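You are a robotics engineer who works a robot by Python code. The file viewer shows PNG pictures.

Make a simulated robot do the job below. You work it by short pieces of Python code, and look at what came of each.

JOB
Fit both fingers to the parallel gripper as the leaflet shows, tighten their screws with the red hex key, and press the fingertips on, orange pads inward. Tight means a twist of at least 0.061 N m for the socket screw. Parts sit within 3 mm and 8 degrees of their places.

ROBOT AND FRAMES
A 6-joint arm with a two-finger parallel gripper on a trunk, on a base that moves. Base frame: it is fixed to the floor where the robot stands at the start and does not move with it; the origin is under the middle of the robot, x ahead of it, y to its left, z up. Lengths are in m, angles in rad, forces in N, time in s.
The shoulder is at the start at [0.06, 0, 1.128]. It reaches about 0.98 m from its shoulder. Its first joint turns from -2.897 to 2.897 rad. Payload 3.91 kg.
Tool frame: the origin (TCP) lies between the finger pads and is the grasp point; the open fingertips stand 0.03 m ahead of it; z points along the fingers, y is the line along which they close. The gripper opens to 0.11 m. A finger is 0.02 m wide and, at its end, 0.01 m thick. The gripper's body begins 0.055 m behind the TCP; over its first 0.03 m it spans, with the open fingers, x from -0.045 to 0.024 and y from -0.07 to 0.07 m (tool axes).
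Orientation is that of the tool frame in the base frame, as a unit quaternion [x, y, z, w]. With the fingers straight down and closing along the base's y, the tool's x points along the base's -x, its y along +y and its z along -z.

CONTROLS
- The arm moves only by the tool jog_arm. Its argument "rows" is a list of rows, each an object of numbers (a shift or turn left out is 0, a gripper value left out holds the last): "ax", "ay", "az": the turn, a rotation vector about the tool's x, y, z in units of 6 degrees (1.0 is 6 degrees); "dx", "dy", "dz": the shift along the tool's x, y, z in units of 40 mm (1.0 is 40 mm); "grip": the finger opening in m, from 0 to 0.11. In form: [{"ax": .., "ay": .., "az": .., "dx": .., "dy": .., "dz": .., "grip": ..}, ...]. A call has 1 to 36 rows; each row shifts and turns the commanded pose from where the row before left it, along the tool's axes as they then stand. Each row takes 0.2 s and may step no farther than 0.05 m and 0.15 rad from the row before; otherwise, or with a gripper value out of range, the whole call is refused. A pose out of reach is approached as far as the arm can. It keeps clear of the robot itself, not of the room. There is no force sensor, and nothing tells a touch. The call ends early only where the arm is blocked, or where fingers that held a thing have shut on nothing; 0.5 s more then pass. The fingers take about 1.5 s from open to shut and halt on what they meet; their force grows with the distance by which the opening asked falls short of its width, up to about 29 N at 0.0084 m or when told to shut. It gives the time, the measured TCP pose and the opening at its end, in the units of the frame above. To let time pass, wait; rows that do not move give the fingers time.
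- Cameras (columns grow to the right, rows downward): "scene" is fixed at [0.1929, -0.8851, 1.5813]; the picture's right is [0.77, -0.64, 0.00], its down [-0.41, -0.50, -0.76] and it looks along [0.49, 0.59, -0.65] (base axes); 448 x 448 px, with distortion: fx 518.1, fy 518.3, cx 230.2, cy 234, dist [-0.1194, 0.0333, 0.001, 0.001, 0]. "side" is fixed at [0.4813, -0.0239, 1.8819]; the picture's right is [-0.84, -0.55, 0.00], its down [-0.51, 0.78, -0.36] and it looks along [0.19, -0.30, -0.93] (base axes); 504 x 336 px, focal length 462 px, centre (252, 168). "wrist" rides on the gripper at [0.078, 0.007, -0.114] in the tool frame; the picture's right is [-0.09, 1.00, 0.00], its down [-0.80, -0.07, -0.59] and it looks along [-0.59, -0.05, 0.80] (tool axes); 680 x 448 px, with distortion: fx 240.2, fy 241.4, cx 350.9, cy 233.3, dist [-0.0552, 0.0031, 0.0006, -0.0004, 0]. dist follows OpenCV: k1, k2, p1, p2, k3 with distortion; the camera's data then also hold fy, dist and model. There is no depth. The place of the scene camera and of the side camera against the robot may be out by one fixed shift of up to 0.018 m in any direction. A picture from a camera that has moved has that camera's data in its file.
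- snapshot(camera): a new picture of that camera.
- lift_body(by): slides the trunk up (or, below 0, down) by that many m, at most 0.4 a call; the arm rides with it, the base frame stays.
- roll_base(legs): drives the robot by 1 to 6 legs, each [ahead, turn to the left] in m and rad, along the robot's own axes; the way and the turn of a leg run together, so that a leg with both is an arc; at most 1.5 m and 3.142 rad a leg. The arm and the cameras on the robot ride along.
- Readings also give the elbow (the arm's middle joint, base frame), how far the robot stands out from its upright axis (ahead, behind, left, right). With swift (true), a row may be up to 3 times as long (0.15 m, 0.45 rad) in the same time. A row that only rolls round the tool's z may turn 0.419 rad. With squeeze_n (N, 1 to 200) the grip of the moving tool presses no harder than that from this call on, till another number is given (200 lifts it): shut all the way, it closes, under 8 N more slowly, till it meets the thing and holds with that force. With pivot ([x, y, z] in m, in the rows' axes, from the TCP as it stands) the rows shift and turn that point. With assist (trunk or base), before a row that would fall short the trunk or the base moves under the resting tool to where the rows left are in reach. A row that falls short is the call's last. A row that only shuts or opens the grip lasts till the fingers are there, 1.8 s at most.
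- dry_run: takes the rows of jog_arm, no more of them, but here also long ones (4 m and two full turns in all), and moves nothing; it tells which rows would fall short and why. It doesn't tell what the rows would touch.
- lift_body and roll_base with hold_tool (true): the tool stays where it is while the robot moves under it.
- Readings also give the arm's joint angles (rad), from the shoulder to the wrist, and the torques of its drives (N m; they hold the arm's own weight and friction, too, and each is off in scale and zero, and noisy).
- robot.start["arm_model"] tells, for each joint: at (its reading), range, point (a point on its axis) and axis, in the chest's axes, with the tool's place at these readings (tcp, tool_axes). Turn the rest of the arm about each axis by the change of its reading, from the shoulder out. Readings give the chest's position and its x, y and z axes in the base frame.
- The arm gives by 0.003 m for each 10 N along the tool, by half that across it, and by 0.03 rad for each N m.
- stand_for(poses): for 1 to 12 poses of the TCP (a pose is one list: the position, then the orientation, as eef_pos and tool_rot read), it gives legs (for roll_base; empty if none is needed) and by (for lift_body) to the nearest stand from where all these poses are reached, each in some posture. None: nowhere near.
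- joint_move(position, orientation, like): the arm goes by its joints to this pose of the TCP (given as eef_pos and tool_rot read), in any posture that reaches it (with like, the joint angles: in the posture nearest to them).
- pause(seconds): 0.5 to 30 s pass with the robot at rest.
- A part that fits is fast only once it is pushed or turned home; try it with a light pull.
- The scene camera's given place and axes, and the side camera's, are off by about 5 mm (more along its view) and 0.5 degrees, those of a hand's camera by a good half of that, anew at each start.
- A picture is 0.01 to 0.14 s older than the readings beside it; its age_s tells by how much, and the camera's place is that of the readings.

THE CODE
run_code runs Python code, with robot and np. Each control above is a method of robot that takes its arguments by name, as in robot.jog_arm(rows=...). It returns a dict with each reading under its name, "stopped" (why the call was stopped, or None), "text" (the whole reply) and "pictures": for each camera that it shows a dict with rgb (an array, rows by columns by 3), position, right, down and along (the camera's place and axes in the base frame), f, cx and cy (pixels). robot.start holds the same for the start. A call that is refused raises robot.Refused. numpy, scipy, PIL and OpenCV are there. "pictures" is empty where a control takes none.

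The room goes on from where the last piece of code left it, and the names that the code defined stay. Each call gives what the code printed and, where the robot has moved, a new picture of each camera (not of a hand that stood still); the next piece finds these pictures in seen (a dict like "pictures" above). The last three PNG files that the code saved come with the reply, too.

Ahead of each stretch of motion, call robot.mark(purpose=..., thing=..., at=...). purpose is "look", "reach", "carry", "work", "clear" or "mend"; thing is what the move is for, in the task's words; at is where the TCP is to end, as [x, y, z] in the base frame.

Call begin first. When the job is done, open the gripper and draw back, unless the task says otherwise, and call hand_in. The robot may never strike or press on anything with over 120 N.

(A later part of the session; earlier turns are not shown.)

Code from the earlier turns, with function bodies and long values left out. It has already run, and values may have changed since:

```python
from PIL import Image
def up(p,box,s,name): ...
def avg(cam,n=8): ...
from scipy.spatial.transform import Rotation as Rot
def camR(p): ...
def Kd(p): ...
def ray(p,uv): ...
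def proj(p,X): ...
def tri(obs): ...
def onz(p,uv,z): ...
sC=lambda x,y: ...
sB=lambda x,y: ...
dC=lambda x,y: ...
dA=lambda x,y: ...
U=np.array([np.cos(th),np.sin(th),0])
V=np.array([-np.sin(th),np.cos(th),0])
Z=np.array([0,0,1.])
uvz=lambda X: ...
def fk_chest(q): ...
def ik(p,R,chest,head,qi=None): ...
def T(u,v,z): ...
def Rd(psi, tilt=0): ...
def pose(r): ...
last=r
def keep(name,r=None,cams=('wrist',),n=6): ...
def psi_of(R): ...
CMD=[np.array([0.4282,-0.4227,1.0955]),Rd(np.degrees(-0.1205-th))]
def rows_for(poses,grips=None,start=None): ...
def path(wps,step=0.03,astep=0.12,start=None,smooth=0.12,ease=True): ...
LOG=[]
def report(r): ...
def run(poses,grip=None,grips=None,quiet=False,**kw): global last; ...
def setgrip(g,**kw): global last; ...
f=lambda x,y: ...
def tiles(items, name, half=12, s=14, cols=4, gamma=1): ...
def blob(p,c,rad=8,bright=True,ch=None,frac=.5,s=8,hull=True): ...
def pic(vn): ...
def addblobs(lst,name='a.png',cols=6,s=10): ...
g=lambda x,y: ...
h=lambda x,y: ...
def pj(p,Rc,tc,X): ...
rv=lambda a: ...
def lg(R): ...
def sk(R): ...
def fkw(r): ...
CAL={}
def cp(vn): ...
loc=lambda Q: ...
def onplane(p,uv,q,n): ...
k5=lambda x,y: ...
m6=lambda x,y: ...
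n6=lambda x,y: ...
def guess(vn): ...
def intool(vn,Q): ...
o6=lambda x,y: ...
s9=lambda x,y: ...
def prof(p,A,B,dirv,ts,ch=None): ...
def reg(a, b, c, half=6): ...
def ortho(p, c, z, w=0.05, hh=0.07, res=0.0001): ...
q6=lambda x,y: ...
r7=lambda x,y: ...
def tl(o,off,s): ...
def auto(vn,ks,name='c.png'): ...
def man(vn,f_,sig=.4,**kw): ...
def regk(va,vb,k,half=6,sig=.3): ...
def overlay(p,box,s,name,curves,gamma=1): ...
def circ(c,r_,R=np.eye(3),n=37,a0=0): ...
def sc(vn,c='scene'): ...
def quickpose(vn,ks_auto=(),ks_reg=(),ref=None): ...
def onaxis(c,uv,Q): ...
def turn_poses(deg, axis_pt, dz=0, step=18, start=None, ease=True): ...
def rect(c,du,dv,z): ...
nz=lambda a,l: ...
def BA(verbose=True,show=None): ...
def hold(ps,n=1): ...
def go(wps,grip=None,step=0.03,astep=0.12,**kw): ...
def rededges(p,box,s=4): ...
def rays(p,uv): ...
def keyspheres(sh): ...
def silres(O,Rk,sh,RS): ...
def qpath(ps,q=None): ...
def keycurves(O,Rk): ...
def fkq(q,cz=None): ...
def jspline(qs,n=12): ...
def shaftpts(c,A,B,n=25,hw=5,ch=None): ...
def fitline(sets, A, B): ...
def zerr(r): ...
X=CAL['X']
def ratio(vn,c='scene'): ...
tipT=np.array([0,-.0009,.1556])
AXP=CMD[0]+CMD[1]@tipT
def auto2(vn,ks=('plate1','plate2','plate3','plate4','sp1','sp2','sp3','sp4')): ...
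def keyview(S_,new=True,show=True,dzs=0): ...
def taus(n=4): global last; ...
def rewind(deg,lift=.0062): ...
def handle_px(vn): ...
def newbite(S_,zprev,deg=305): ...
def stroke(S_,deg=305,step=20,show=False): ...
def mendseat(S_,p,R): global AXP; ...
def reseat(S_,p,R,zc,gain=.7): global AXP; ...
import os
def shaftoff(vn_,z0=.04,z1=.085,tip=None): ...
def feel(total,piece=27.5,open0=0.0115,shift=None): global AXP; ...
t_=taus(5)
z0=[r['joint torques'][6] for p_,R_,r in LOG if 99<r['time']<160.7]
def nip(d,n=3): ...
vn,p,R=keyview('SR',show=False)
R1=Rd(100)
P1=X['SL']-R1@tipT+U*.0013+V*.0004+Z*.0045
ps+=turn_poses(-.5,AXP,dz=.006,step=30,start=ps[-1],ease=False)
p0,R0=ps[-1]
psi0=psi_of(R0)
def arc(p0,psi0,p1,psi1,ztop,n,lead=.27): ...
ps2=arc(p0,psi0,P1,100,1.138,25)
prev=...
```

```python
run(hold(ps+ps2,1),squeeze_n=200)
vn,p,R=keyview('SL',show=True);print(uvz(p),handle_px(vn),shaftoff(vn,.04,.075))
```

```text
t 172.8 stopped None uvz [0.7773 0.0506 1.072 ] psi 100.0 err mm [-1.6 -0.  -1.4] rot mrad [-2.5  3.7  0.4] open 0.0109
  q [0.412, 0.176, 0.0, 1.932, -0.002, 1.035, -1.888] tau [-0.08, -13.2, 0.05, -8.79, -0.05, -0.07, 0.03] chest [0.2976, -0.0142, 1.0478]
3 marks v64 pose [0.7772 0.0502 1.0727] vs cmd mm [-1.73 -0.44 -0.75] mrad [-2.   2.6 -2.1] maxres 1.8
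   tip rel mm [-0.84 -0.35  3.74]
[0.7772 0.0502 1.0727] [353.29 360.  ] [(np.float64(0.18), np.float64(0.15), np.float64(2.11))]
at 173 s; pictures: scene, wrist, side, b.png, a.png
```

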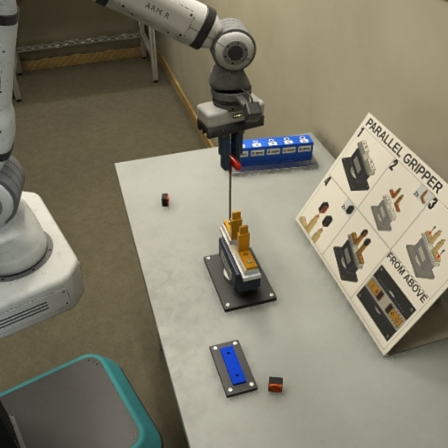

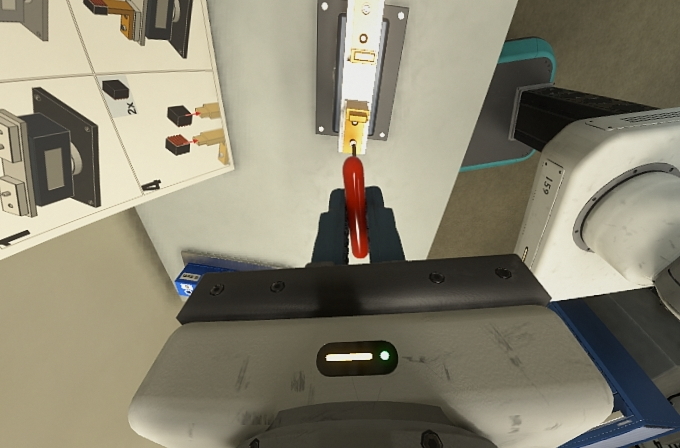

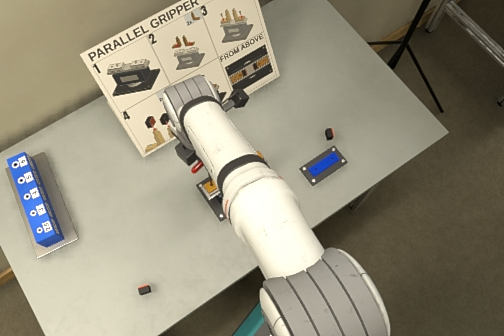

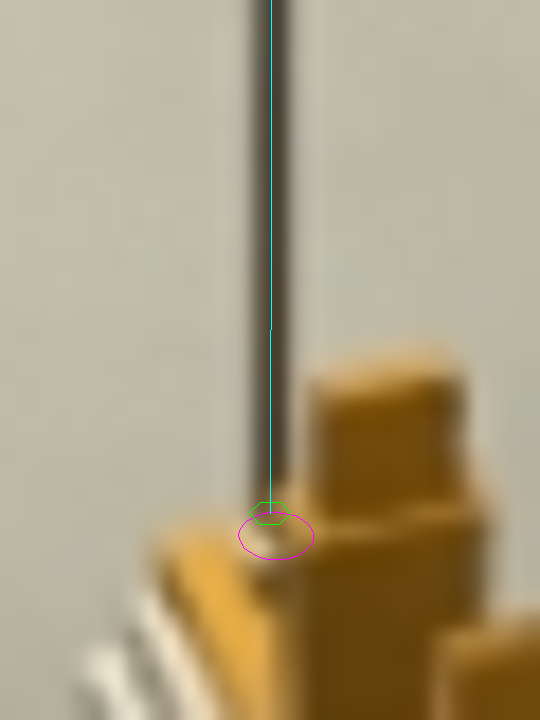

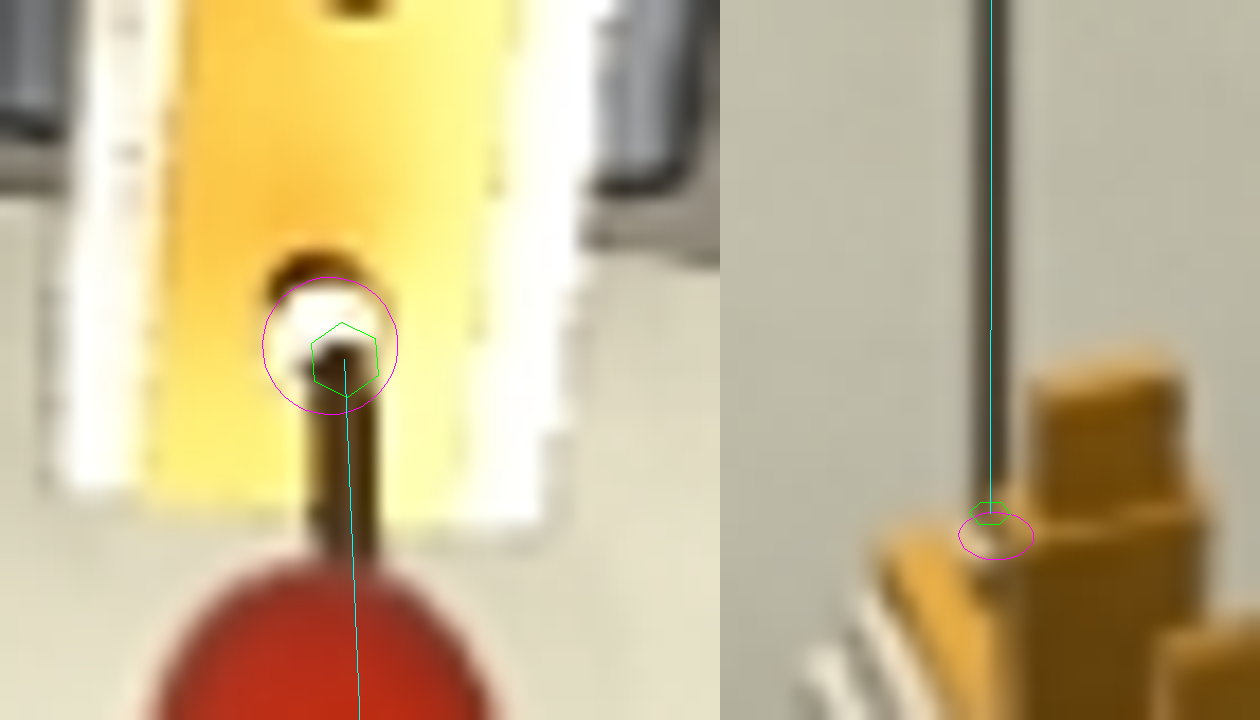

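```python
robot.mark(purpose='work',thing='left screw, with the red hex key',at=[float(x) for x in T(0.7785,0.0504,1.066)])
reseat('SL',p,R,1.0655,gain=.85)
vn,p,R=keyview('SL',show=True);print(uvz(p),handle_px(vn),shaftoff(vn,.04,.075),shaftoff(vn,.08,.125))
os.remove('/tmp/b.png')
```

```text
t 174.1 stopped None uvz [0.7793 0.05   1.0681] psi 100.0 err mm [-0.8 -0.9  2.6] rot mrad [-2.7 -0.8  0.4] open 0.0109
  q [0.41, 0.183, 0.0, 1.936, -0.003, 1.021, -1.887] tau [0.27, -8.66, 0.42, -4.67, 0.11, 0.0, -0.08] chest [0.297, -0.0139, 1.048]
3 marks v65 pose [0.7786 0.0506 1.0688] vs cmd mm [-1.53 -0.35  3.26] mrad [-2.6 -1.2 -1.3] maxres 1.7
   tip rel mm [ 1.09  0.02 -0.16]
[0.7786 0.0506 1.0688] [353.32 359.96] [(np.float64(-0.13), np.float64(-0.09), np.float64(2.27))] [(np.float64(-0.1), np.float64(-0.07), np.float64(2.28))]
at 174 s; pictures: scene, wrist, side, a.png
```

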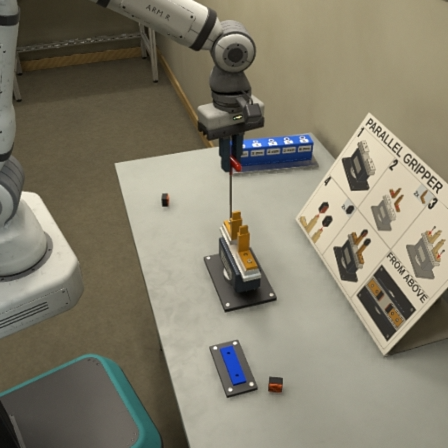

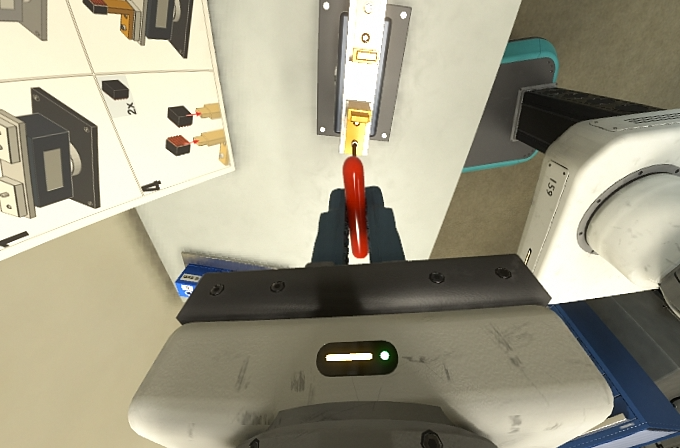

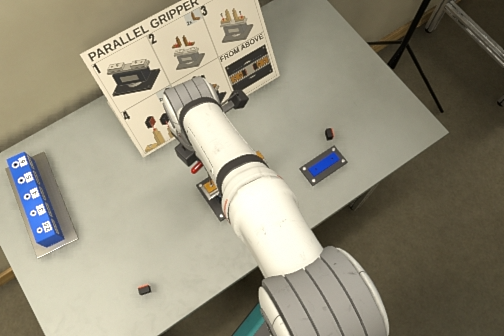

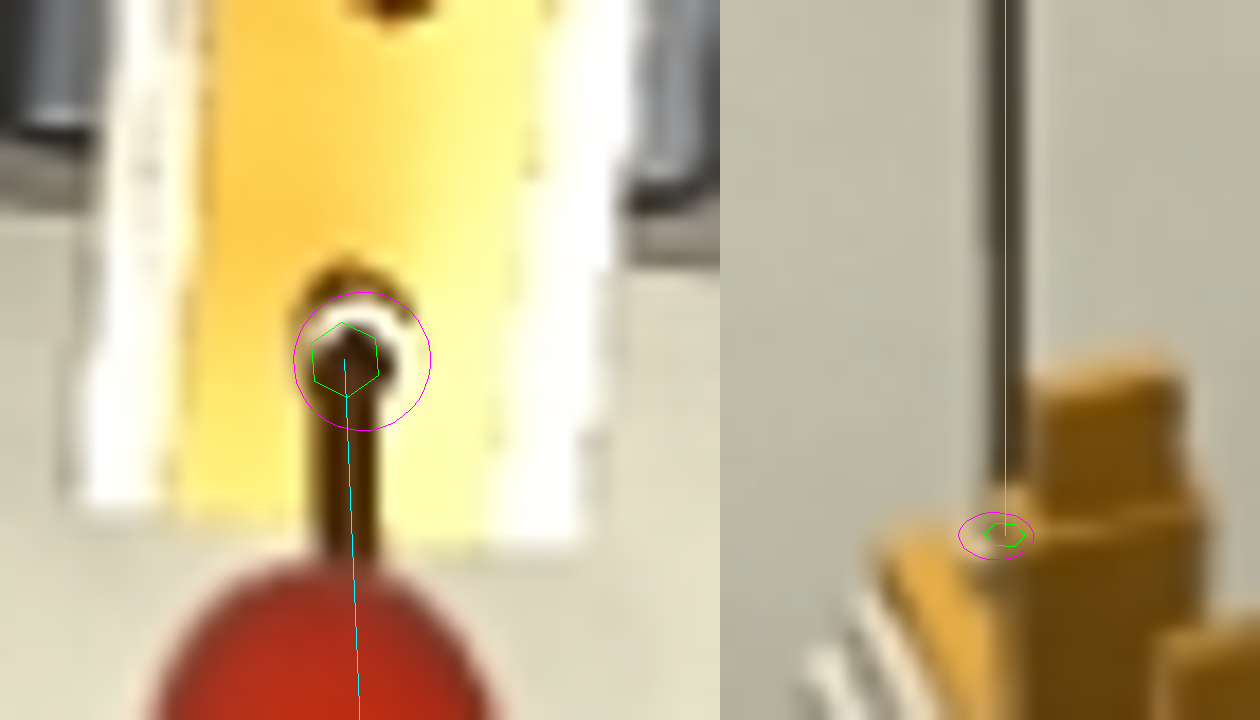

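```python
robot.mark(purpose='mend',thing='left screw, with the red hex key',at=[float(x) for x in T(0.7778,0.0504,1.066)])
mendseat('SL',p-U*.0003,R)
vn,p,R=keyview('SL',show=True);print(uvz(p),handle_px(vn),shaftoff(vn,.04,.075),shaftoff(vn,.08,.125))
os.remove('/tmp/b.png')
```

```text
t 175.5 stopped None uvz [0.7773 0.0503 1.0663] psi 99.9 err mm [-2.  -0.6  0.8] rot mrad [-1.8  1.  -2.4] open 0.0109
  q [0.41, 0.185, 0.0, 1.941, -0.003, 1.016, -1.887] tau [0.15, -12.53, -0.34, -6.37, 0.19, -0.04, -0.09] chest [0.2975, -0.0142, 1.0479]
3 marks v66 pose [0.7778 0.0503 1.0661] vs cmd mm [-1.47 -0.68  0.59] mrad [-3.1  1.3 -1.7] maxres 1.3
   tip rel mm [-0.02 -0.41 -2.84]
[0.7778 0.0503 1.0661] [353.34 359.95] [(np.float64(0.11), np.float64(0.12), np.float64(2.3))] [(np.float64(0.16), np.float64(0.22), np.float64(2.31))]
at 176 s; pictures: scene, wrist, side, a.png
```

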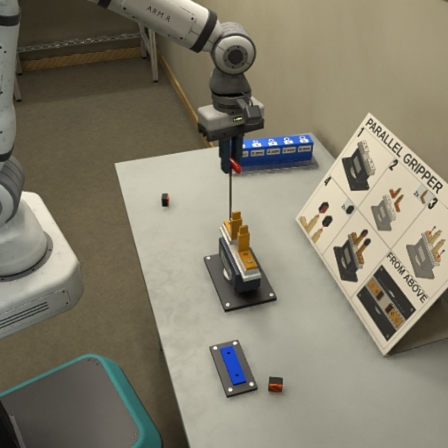

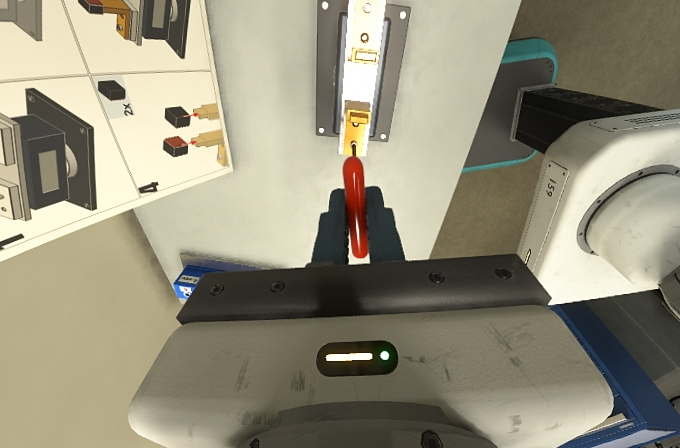

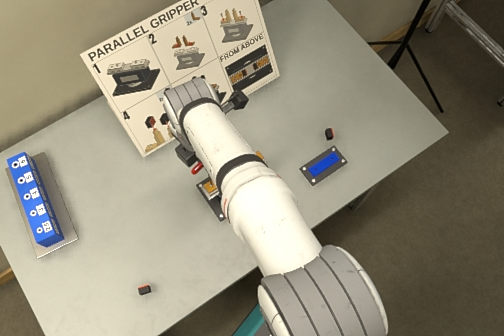

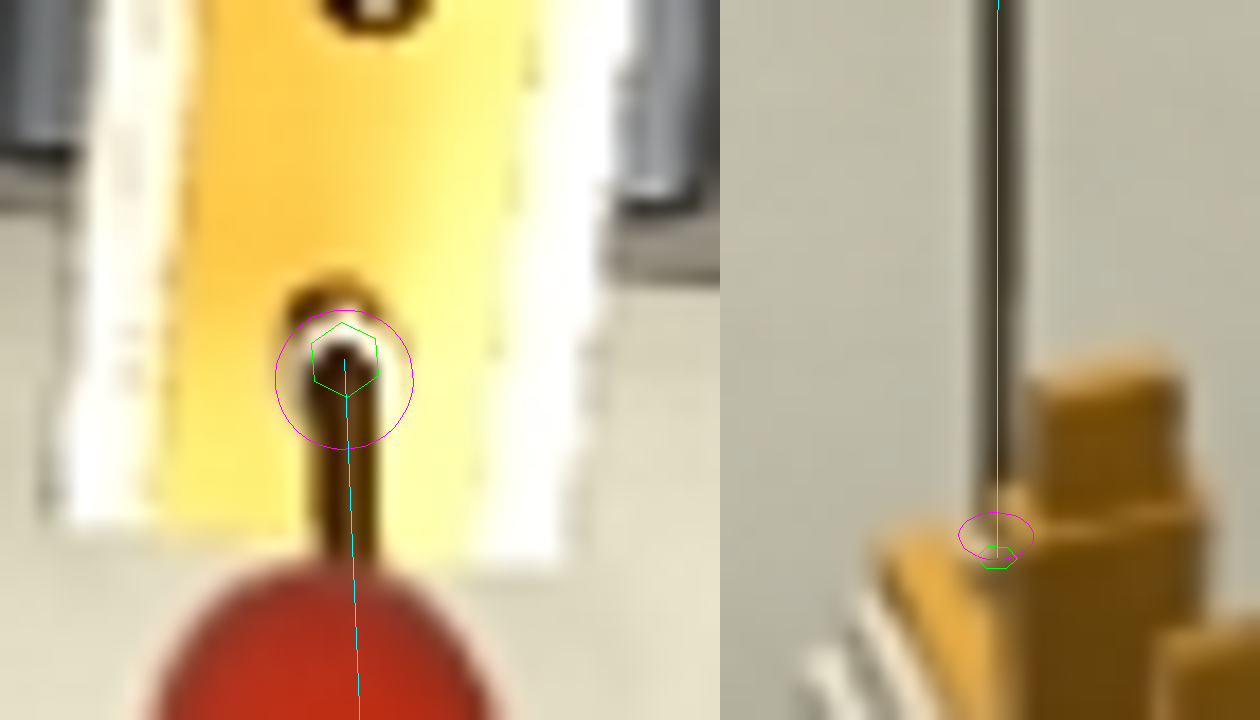

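```python
robot.mark(purpose='work',thing='left screw, with the red hex key',at=[float(x) for x in T(0.7785,0.0504,1.0655)])
def stroke(S_,deg=305,step=20,show=False,extra=0):
    r=run(hold(turn_poses(deg,AXP,dz=-.0008*deg/366-extra,step=step),2))
    vn,p,R=keyview(S_,show=show);print('handle',handle_px(vn));return p[2]
zs=stroke('SL',263,extra=.0006);TURNED=263
```

```text
t 179.0 stopped None uvz [0.7791 0.051  1.0657] psi 197.0 err mm [-1.4  0.7  1.4] rot mrad [-1.2 -2.6  0.7] open 0.0109
  q [0.412, 0.187, 0.0, 1.943, -0.003, 1.011, 2.7] tau [0.07, -11.5, 0.09, -6.28, 0.1, -0.16, -0.12] chest [0.2973, -0.014, 1.0478]
8 marks v67 pose [0.7793 0.0501 1.0656] vs cmd mm [-1.19 -0.11  1.24] mrad [-3.1 -1.7  0.6] maxres 11.7
   tip rel mm [ 0.72  0.17 -3.36]
handle [352.88 359.39]
at 179 s; pictures: scene, wrist, side
```

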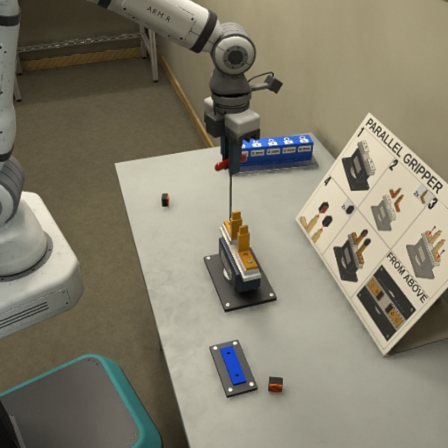

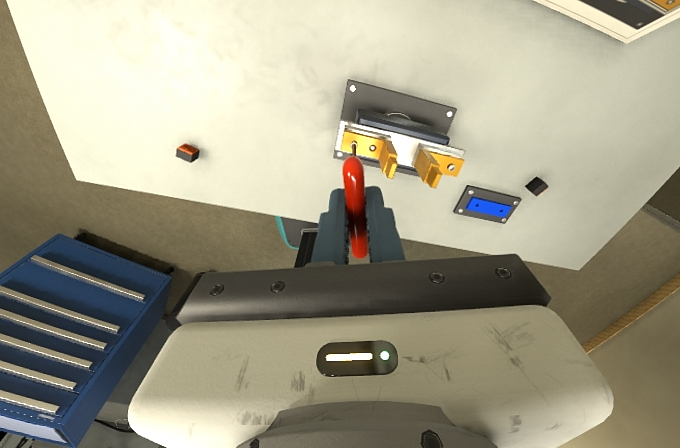

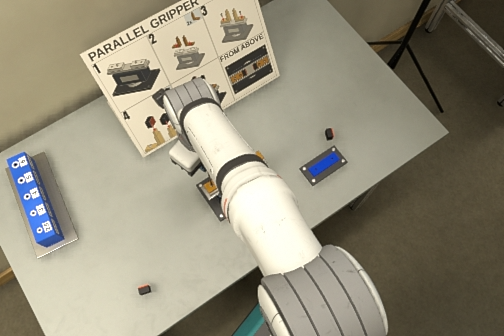

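```python
def reseat(S_,p,R,zc,gain=.55):
    global AXP
    e=X[S_]+U*.00035-(p+R@tipT);e[2]=0;P0=CMD[0]+e*gain;H=P0[2]-zc
    r=run(hold([(P0-Z*H*f_,CMD[1]) for f_ in(.15,.35,.55,.8,1)]),quiet=True);AXP=CMD[0]+CMD[1]@tipT;print('  tau',r['joint torques']);return r
def newbite(S_,zprev,deg=305):
    rewind(deg,lift=.0066)
    vn,p,R=keyview(S_,show=False)
    reseat(S_,p,R,zprev-(p[2]-CMD[0][2])-.0018)
    vn,p,R=keyview(S_,show=False)
    ok=p[2]<zprev+.0009;print('seated',ok,handle_px(vn));return ok
robot.mark(purpose='work',thing='left screw, with the red hex key',at=[float(x) for x in T(0.7785,0.0504,1.065)])
if newbite('SL',zs): zs=stroke('SL');TURNED+=300
```

```text
t 183.0 stopped None uvz [0.7786 0.0509 1.0693] psi 141.8 err mm [-1.1  0.5 -1.6] rot mrad [ 0.   0.  -3.7] open 0.0109
  q [0.412, 0.182, 0.0, 1.936, 0.0, 1.026, -2.62] tau [0.57, -13.36, 0.23, -8.19, -0.03, 0.03, -0.04] chest [0.2976, -0.0142, 1.0478]
4 marks v68 pose [0.7779 0.0503 1.07  ] vs cmd mm [-1.7  -0.07 -0.9 ] mrad [-0.6  1.1 -6. ] maxres 2.8
   tip rel mm [-0.22  0.59  1.1 ]
  tau [0.14, -12.17, 0.3, -6.85, 0.11, -0.12, -0.06]
7 marks v69 pose [0.7784 0.0499 1.0656] vs cmd mm [-1.55 -0.15  0.91] mrad [-2.7  0.2 -4.1] maxres 1.3
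   tip rel mm [ 0.38 -0.13 -3.35]
seated True [353.36 359.29]
t 188.2 stopped None uvz [0.7788 0.0503 1.0645] psi 196.9 err mm [-1.9  0.4  0.5] rot mrad [ 0.   0.  -1.3] open 0.0109
  q [0.414, 0.188, 0.0, 1.939, 0.0, 1.012, 2.7] tau [-0.05, -12.48, 0.04, -6.6, 0.02, -0.23, 0.01] chest [0.2974, -0.0141, 1.0478]
8 marks v70 pose [0.7793 0.0498 1.065 ] vs cmd mm [-1.48 -0.11  1.02] mrad [ 0.  -0.5 -2. ] maxres 10.7
   tip rel mm [ 0.56  0.33 -3.9 ]
handle [352.93 359.33]
at 188 s; pictures: scene, wrist, side
```

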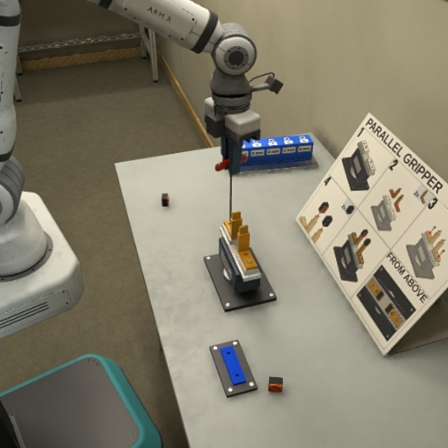

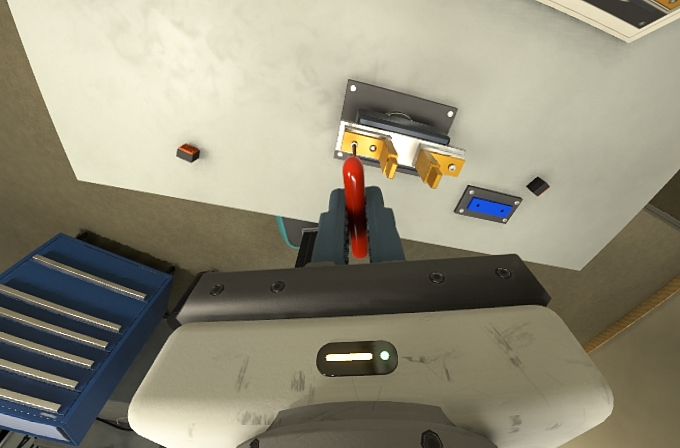

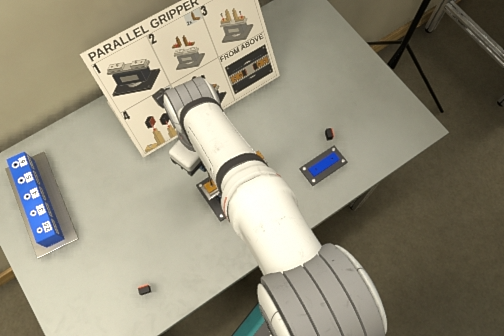

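```python
X['SR']=X['SR']-Z*.0037
robot.mark(purpose='work',thing='left screw, with the red hex key',at=[float(x) for x in T(0.7785,0.0504,1.0637)])
for i in range(2):
    if not newbite('SL',zs): break
    zs=stroke('SL');TURNED+=300
print(TURNED)
```

```text
t 192.2 stopped None uvz [0.7781 0.0498 1.0694] psi 141.8 err mm [-1.9 -0.3 -1.2] rot mrad [-1.7  2.3 -3.7] open 0.0109
  q [0.412, 0.182, 0.0, 1.934, -0.002, 1.028, -2.62] tau [0.93, -13.71, -0.19, -7.84, 0.16, -0.16, -0.03] chest [0.2976, -0.0142, 1.0478]
5 marks v71 pose [0.7778 0.0501 1.0697] vs cmd mm [-2.14  0.02 -0.86] mrad [-1.5  3.4 -6.1] maxres 2.6
   tip rel mm [-0.71  0.22  0.82]
  tau [-0.09, -11.3, 0.13, -6.89, -0.01, -0.12, -0.05]
7 marks v72 pose [0.7787 0.0499 1.0651] vs cmd mm [-1.83 -0.09  1.05] mrad [-1.   1.3 -6.9] maxres 2.1
   tip rel mm [ 0.51  0.06 -3.79]
seated True [353.39 359.3 ]
t 197.3 stopped None uvz [0.7801 0.0505 1.0651] psi 196.5 err mm [-1.2  0.7  1.7] rot mrad [ 0.   0.  -9.3] open 0.0109
  q [0.412, 0.192, 0.0, 1.939, -0.002, 1.014, 2.71] tau [0.5, -12.52, -0.15, -6.48, 0.0, -0.21, -0.1] chest [0.2974, -0.0141, 1.0478]
7 marks v73 pose [0.7801 0.05   1.0645] vs cmd mm [-1.27  0.18  1.1 ] mrad [-0.8  2.6 -7.4] maxres 2.6
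   tip rel mm [ 0.88  0.36 -4.41]
handle [352.97 359.31]
t 201.6 stopped None uvz [0.7787 0.0513 1.0701] psi 141.7 err mm [-1.8  1.4  0.1] rot mrad [ 0.5  4.  -5.5] open 0.0109
  q [0.414, 0.183, 0.0, 1.932, 0.002, 1.03, -2.621] tau [-0.48, -14.01, -0.16, -8.65, -0.01, 0.02, -0.07] chest [0.2976, -0.0142, 1.0478]
7 marks v74 pose [0.7787 0.0499 1.0701] vs cmd mm [-1.88 -0.05  0.12] mrad [ 1.4  3.1 -4.4] maxres 2.3
   tip rel mm [0.18 0.48 1.21]
  tau [0.64, -12.18, 0.0, -6.93, 0.09, 0.03, -0.08]
7 marks v75 pose [0.7786 0.0497 1.0641] vs cmd mm [-2.08 -0.04  1.48] mrad [ 0.7  1.4 -4.5] maxres 1.2
   tip rel mm [ 0.34  0.11 -4.85]
seated True [353.39 359.23]
t 206.8 stopped None uvz [0.7797 0.0508 1.0638] psi 196.5 err mm [-1.7  1.2  1.9] rot mrad [-0.7  1.9 -9.3] open 0.0109
  q [0.412, 0.192, 0.0, 1.939, 0.0, 1.012, 2.707] tau [0.6, -12.88, -0.05, -6.9, 0.11, -0.17, -0.01] chest [0.2974, -0.0141, 1.0478]
6 marks v76 pose [0.7799 0.0499 1.0639] vs cmd mm [-1.51  0.36  2.  ] mrad [-1.1  2.7 -6.8] maxres 2.0
   tip rel mm [ 0.71  0.24 -5.  ]
handle [352.94 359.31]
1163
at 207 s; pictures: scene, wrist, side
```

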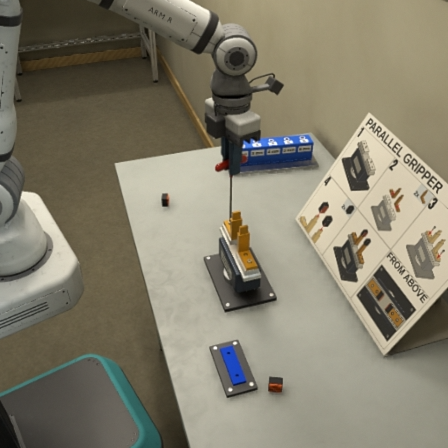

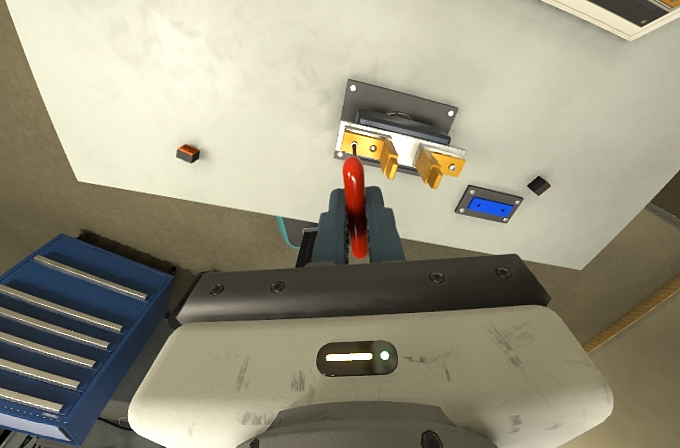

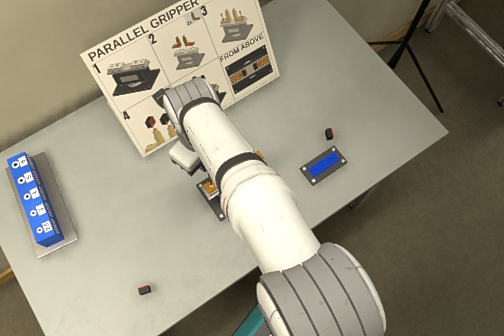

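```python
robot.mark(purpose='work',thing='left screw, with the red hex key',at=[float(x) for x in T(0.7785,0.0504,1.063)])
if newbite('SL',zs):
    r=run(hold(turn_poses(305,AXP,dz=-.0008*305/366-.0002,step=20),1),squeeze_n=11);TURNED+=300
    vn,p,R=keyview('SL',show=False);zs=p[2];print(handle_px(vn))
```

```text
t 210.7 stopped None uvz [0.7785 0.0498 1.0701] psi 141.9 err mm [-2.1  0.1  1.6] rot mrad [-5.4  4.8 -1. ] open 0.0109
  q [0.41, 0.183, 0.0, 1.932, -0.005, 1.028, -2.618] tau [0.32, -13.64, 0.32, -8.46, 0.0, -0.07, -0.05] chest [0.2976, -0.0142, 1.0478]
4 marks v77 pose [0.7784 0.0502 1.07  ] vs cmd mm [-2.25  0.54  1.44] mrad [-4.7  3.9 -4.3] maxres 3.3
   tip rel mm [-0.23 -0.15  1.04]
  tau [0.45, -11.84, 0.17, -6.43, -0.04, -0.08, -0.03]
7 marks v78 pose [0.7789 0.0501 1.0635] vs cmd mm [-2.03  0.29  2.84] mrad [-2.7  3.1 -6.1] maxres 1.6
   tip rel mm [ 0.44 -0.01 -5.4 ]
seated True [353.41 359.31]
t 215.9 stopped None uvz [0.7802 0.0502 1.0621] psi 197.3 err mm [-1.6  0.6  2.3] rot mrad [-3.1 -3.2  4.7] open 0.0116
  q [0.41, 0.192, 0.0, 1.944, -0.003, 1.002, 2.698] tau [-0.2, -10.69, 0.31, -6.13, -0.09, -0.1, 0.0] chest [0.2972, -0.014, 1.0478]
6 marks v79 pose [0.7803 0.0497 1.0626] vs cmd mm [-1.47  0.12  2.83] mrad [-3.3 -3.8  4.6] maxres 1.5
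   tip rel mm [ 2.08 -0.26 -6.29]
[352.98 359.43]
at 216 s; pictures: scene, wrist, side
```

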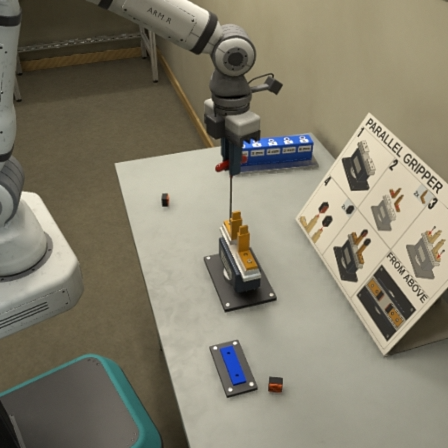

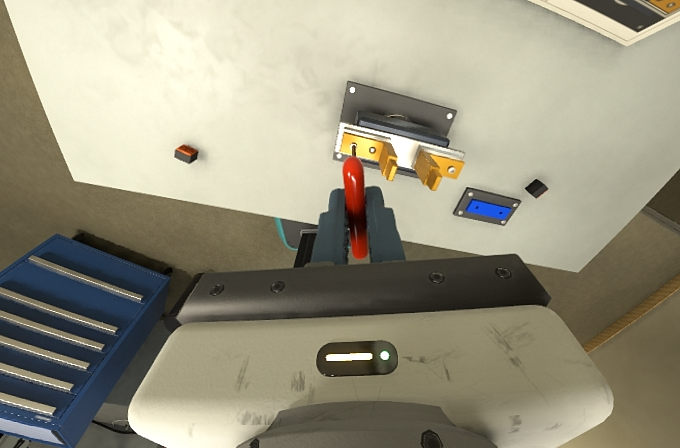

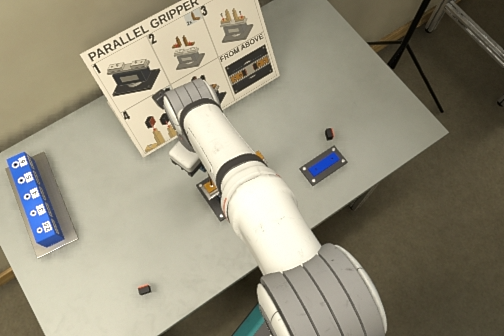

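```python
print(shaftoff('v79',.04,.075),shaftoff('v79',.08,.125),shaftoff('v76',.08,.125),shaftoff('v77',.08,.125),shaftoff('v74',.08,.125),shaftoff('v71',.08,.125),shaftoff('v68',.08,.125))
robot.mark(purpose='work',thing='left screw, with the red hex key',at=[float(x) for x in T(0.7785,0.0504,1.0625)])
rewind(305,lift=.0068)
vn,p,R=keyview('SL',show=True,dzs=-.0033);os.remove('/tmp/b.png')
print(shaftoff(vn,.04,.075),shaftoff(vn,.08,.125))
```

```text
[(np.float64(-1.0), np.float64(-0.98), np.float64(2.06))] [(np.float64(-1.08), np.float64(-1.22), np.float64(2.07))] [(np.float64(-0.13), np.float64(-0.21), np.float64(2.14))] [(np.float64(0.55), np.float64(0.65), np.float64(2.19))] [(np.float64(-0.48), np.float64(-0.57), np.float64(2.08))] [(np.float64(-0.11), np.float64(0.01), np.float64(2.06))] [(np.float64(-0.11), np.float64(-0.12), np.float64(2.06))]
t 220.0 stopped None uvz [0.7778 0.0504 1.065 ] psi 141.9 err mm [-3.1  0.7 -1.6] rot mrad [ 0.  0. -1.] open 0.0116
  q [0.414, 0.187, 0.0, 1.939, 0.002, 1.019, -2.625] tau [-0.09, -13.83, 0.0, -8.49, 0.08, -0.17, -0.07] chest [0.2976, -0.0143, 1.0478]
7 marks v80 pose [0.7785 0.0499 1.0663] vs cmd mm [-2.42  0.15 -0.27] mrad [ 0.3  2.  -1.9] maxres 1.8
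   tip rel mm [ 0.22  0.33 -2.58]
[(np.float64(-0.4), np.float64(-0.64), np.float64(2.17))] [(np.float64(-0.92), np.float64(-0.9), np.float64(2.06))]
at 220 s; pictures: scene, wrist, side, a.png
```

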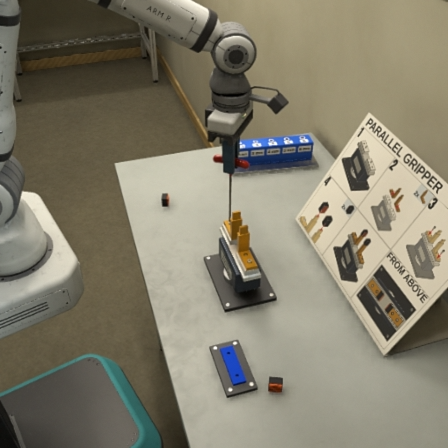

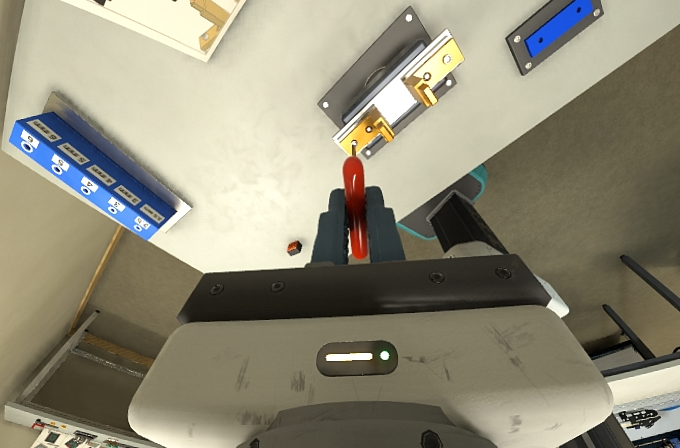

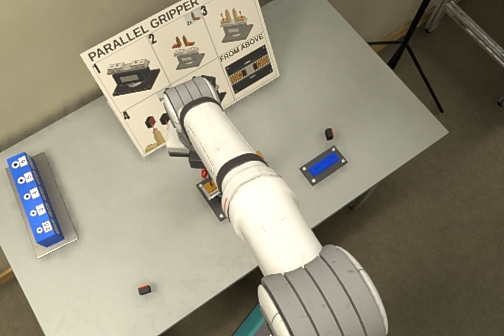

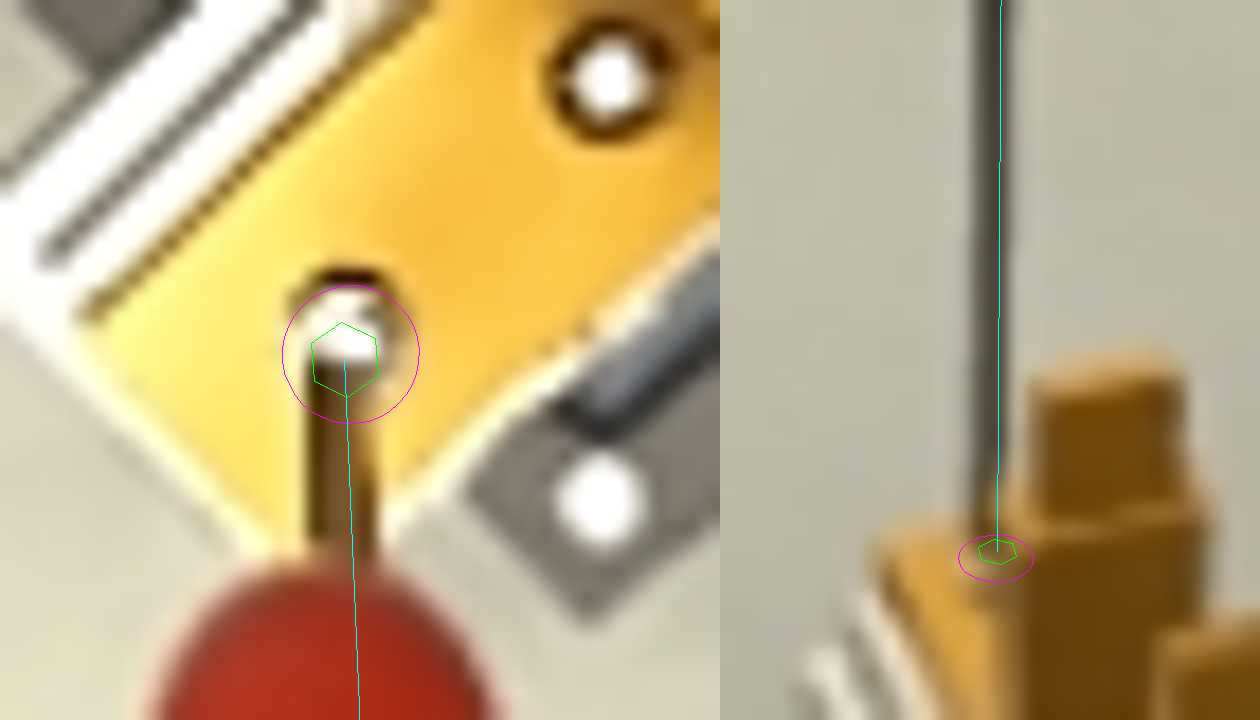

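```python
def shaftcol(vn_,S_='SL'):
    p_,R_=CAL['tool'][vn_];c=sc(vn_);A,B=p_+R_@np.array([0,-.0003,.04]),p_+R_@np.array([0,-.0008,.125])
    s_=shaftpts(c,A,B,n=45,hw=3.2);k=np.polyfit(s_[:,1],s_[:,0],1);q=proj(c,X[S_]-Z*.0035)[0]
    return (np.polyval(k,q[1])-q[0])*np.linalg.norm(X[S_]-c['position'])/c['f']*1e3
for i in range(64,81):
    vn_='v%d'%i;p_,R_=CAL['tool'][vn_];print(vn_,'psi %.0f z %.4f'%(psi_of(R_),p_[2]),'%.2f'%shaftcol(vn_),'model %.2f'%((p_+R_@tipT-X['SL'])@np.array(cp('scene')['right'])*1e3))
ims=[]
for vn_ in('v77','v78','v80'):
    ims.append(Image.fromarray(np.uint8(np.clip(pic(vn_)['rgb'],0,255))).crop((342,132,366,160)).resize((432,504),Image.BICUBIC))
o_=Image.new('RGB',(1296,504));[o_.paste(im,(432*i,0)) for i,im in enumerate(ims)];o_.save('a.png')
```

```text
v64 psi 100 z 1.0727 -0.88 model -0.67
v65 psi 100 z 1.0688 1.08 model 1.03
v66 psi 100 z 1.0661 0.31 model 0.10
v67 psi 197 z 1.0656 0.32 model 0.62
v68 psi 142 z 1.0700 -0.76 model -0.38
v69 psi 142 z 1.0656 0.33 model 0.39
v70 psi 197 z 1.0650 0.47 model 0.41
v71 psi 142 z 1.0697 -0.98 model -0.74
v72 psi 142 z 1.0651 0.56 model 0.45
v73 psi 197 z 1.0645 0.54 model 0.70
v74 psi 142 z 1.0701 -0.91 model 0.03
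v75 psi 142 z 1.0641 0.47 model 0.27
v76 psi 197 z 1.0639 0.50 model 0.58
v77 psi 142 z 1.0700 0.50 model -0.17
v78 psi 142 z 1.0635 0.53 model 0.40
v79 psi 197 z 1.0626 0.55 model 2.03
v80 psi 142 z 1.0663 -1.21 model 0.10
at 220 s; pictures: a.png
```

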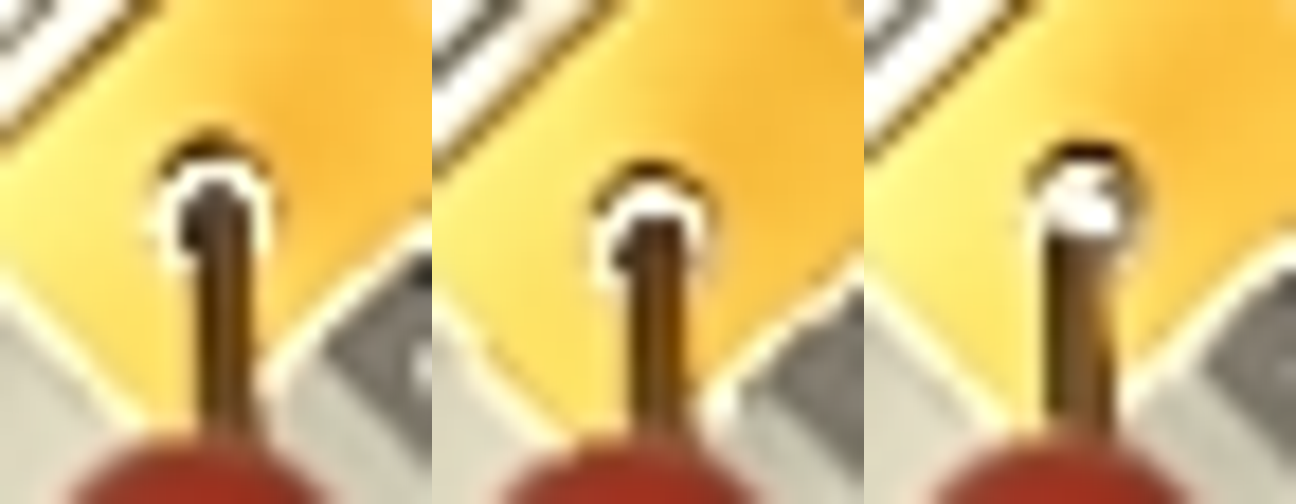

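```python
tipT=np.array([-.0014,-.0009,.1565])
P0=CMD[0].copy();R0=CMD[1];e=U*.00075-V*.00115
r=run(hold([(P0+e*.6+Z*.0004,R0),(P0+e+Z*.0003,R0),(P0+e-Z*.0008,R0),(P0+e-Z*.003,R0),(np.r_[(P0+e)[:2],1.0614],R0)]));AXP=CMD[0]+CMD[1]@tipT
vn,p,R=keyview('SL',show=True,dzs=-.0033);os.remove('/tmp/b.png');print(shaftcol(vn),handle_px(vn))
```

```text
t 221.3 stopped None uvz [0.7784 0.0497 1.0647] psi 141.9 err mm [-3.3  1.1  3.3] rot mrad [-0.3 -2.  -1. ] open 0.0116
  q [0.415, 0.192, 0.0, 1.936, 0.002, 1.014, -2.627] tau [0.09, -10.02, 0.07, -4.89, 0.03, -0.26, -0.07] chest [0.297, -0.0139, 1.048]
7 marks v81 pose [0.7793 0.0487 1.0653] vs cmd mm [-2.37  0.09  3.92] mrad [ 0.6 -0.5 -2.3] maxres 2.1
   tip rel mm [ 0.31  0.03 -3.61]
0.7202635929366671 [353.36 359.32]
at 221 s; pictures: scene, wrist, side, a.png
```

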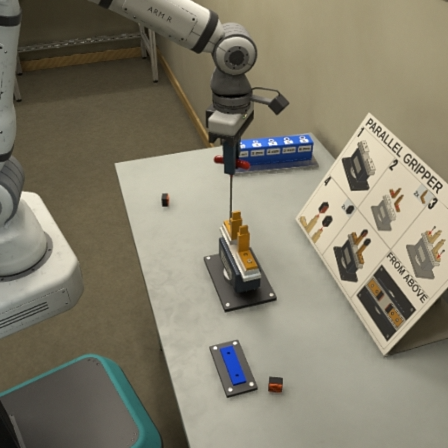

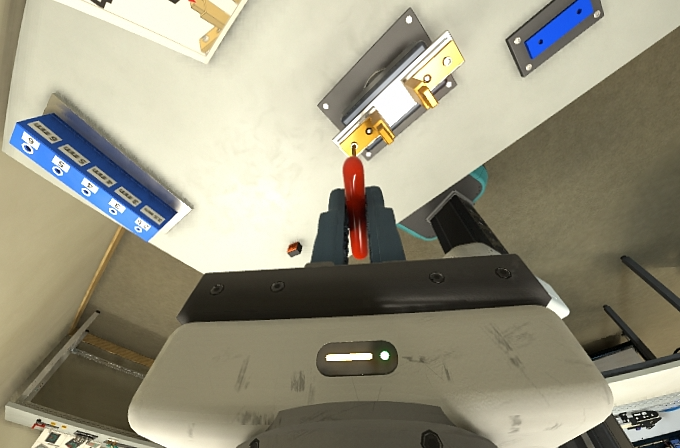

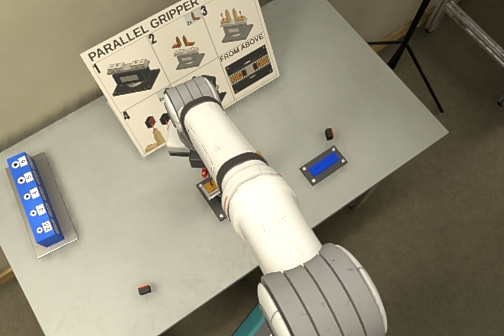

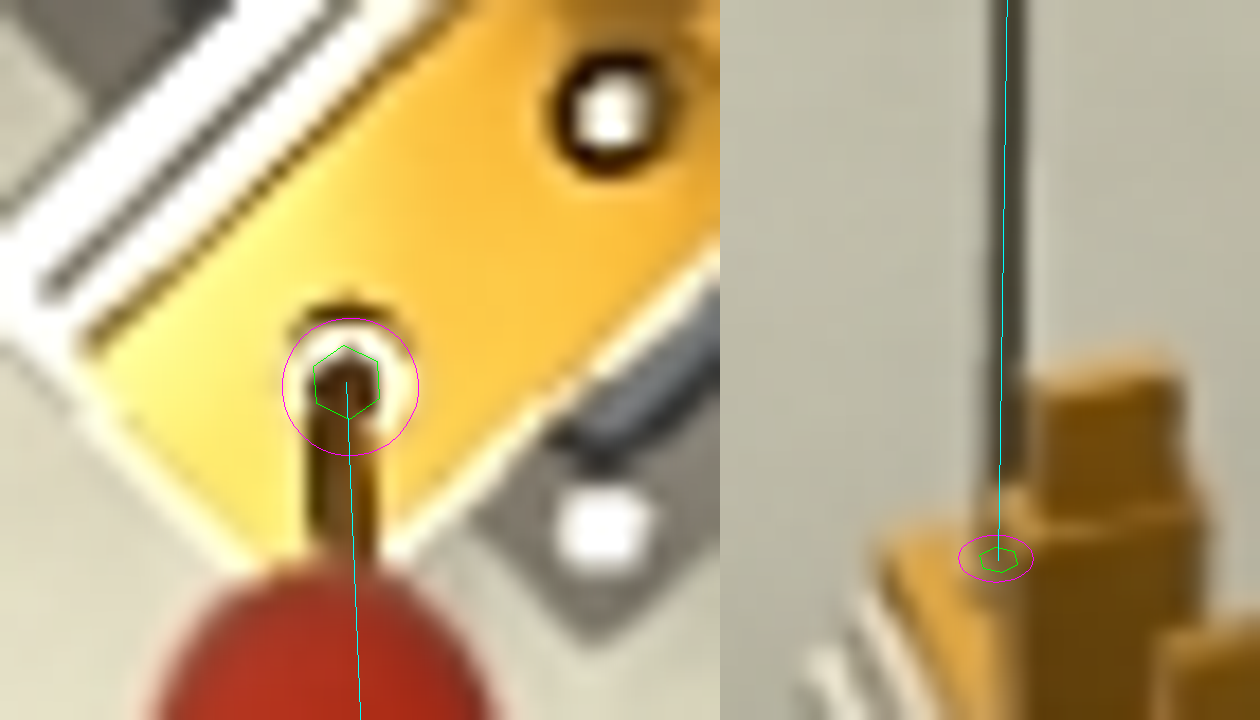

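```python
robot.mark(purpose='mend',thing='left screw, with the red hex key',at=[float(x) for x in T(0.7788,0.049,1.0626)])
P0=CMD[0].copy();R0=CMD[1];e=-U*.0005+V*.0000
run(hold([(P0+Z*.003+e*.4,R0),(P0+Z*.0044+e,R0),(P0+Z*.0036+e,R0),(P0+Z*.0018+e,R0),(P0+e,R0)]));AXP=CMD[0]+CMD[1]@tipT
vn,p,R=keyview('SL',show=True,dzs=-.0033);os.remove('/tmp/b.png');print(shaftcol(vn),handle_px(vn))
```

```text
t 222.6 stopped None uvz [0.7782 0.0495 1.0647] psi 141.9 err mm [-3.   0.9  3.3] rot mrad [-0.3 -2.  -1. ] open 0.0116
  q [0.415, 0.188, 0.0, 1.939, 0.002, 1.014, -2.625] tau [-0.37, -9.24, -0.03, -5.18, 0.1, -0.1, -0.05] chest [0.297, -0.0139, 1.048]
6 marks v82 pose [0.7787 0.049  1.0654] vs cmd mm [-2.46  0.42  3.99] mrad [ 0.2 -0.5 -3. ] maxres 1.6
   tip rel mm [-0.28  0.29 -3.53]
-0.6053838212800642 [353.37 359.37]
at 223 s; pictures: scene, wrist, side, a.png
```

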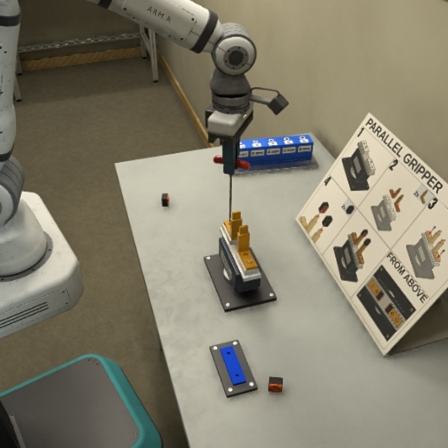

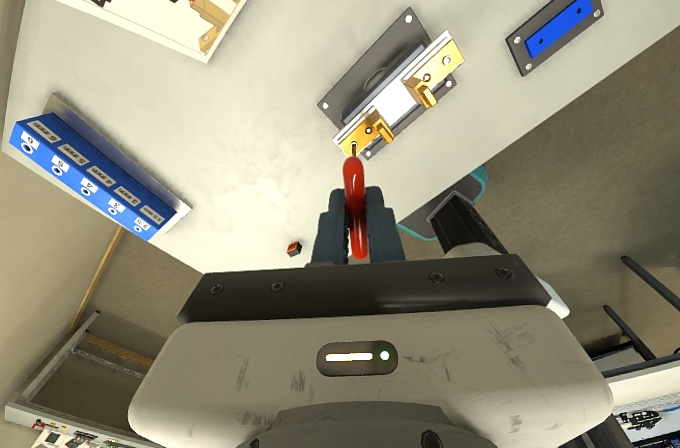

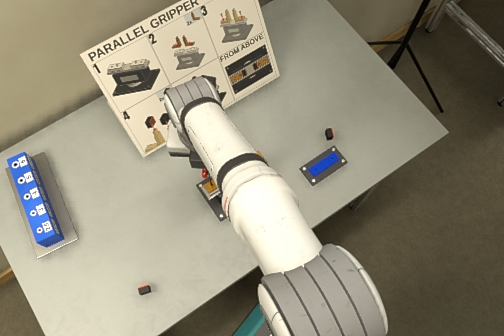

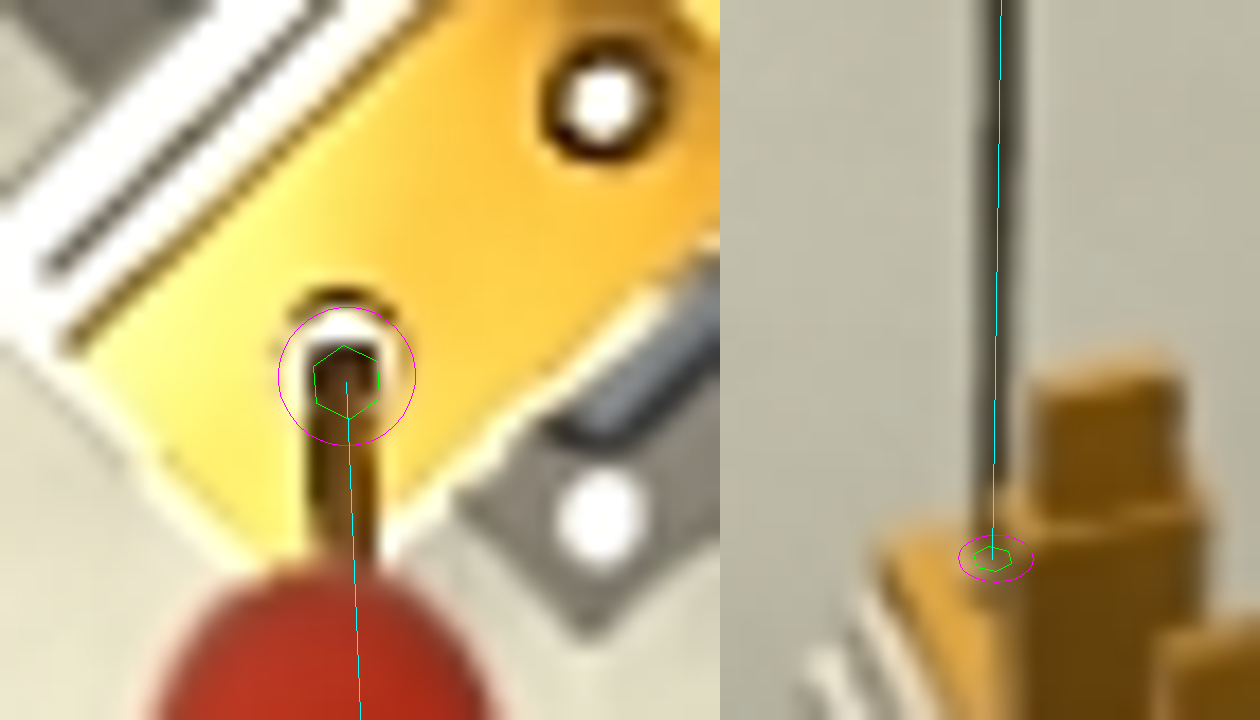

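```python
robot.mark(purpose='work',thing='left screw, with the red hex key',at=[float(x) for x in T(0.7788,0.049,1.0626)])
hit=feel(32,piece=32,open0=.0116,shift=U*.00025-V*.0001+Z*.0008)
vn,p,R=keyview('SL',show=True,dzs=-.0033);os.remove('/tmp/b.png');print(shaftcol(vn),handle_px(vn))
```

```text
t 224.0 turned 32 z 1.0645 yaw 4.5 open 0.0116 tau [0.53, -10.24, 0.16, -5.6, 0.25, 0.09, -0.09] j7 -2.072 None
3 marks v83 pose [0.7784 0.049  1.0652] vs cmd mm [-2.16  0.55  3.08] mrad [-1.5 -5.8  3.3] maxres 3.2
   tip rel mm [ 1.1   0.06 -3.72]
-0.1488600808176348 [353.42 359.72]
at 224 s; pictures: scene, wrist, side, a.png
```

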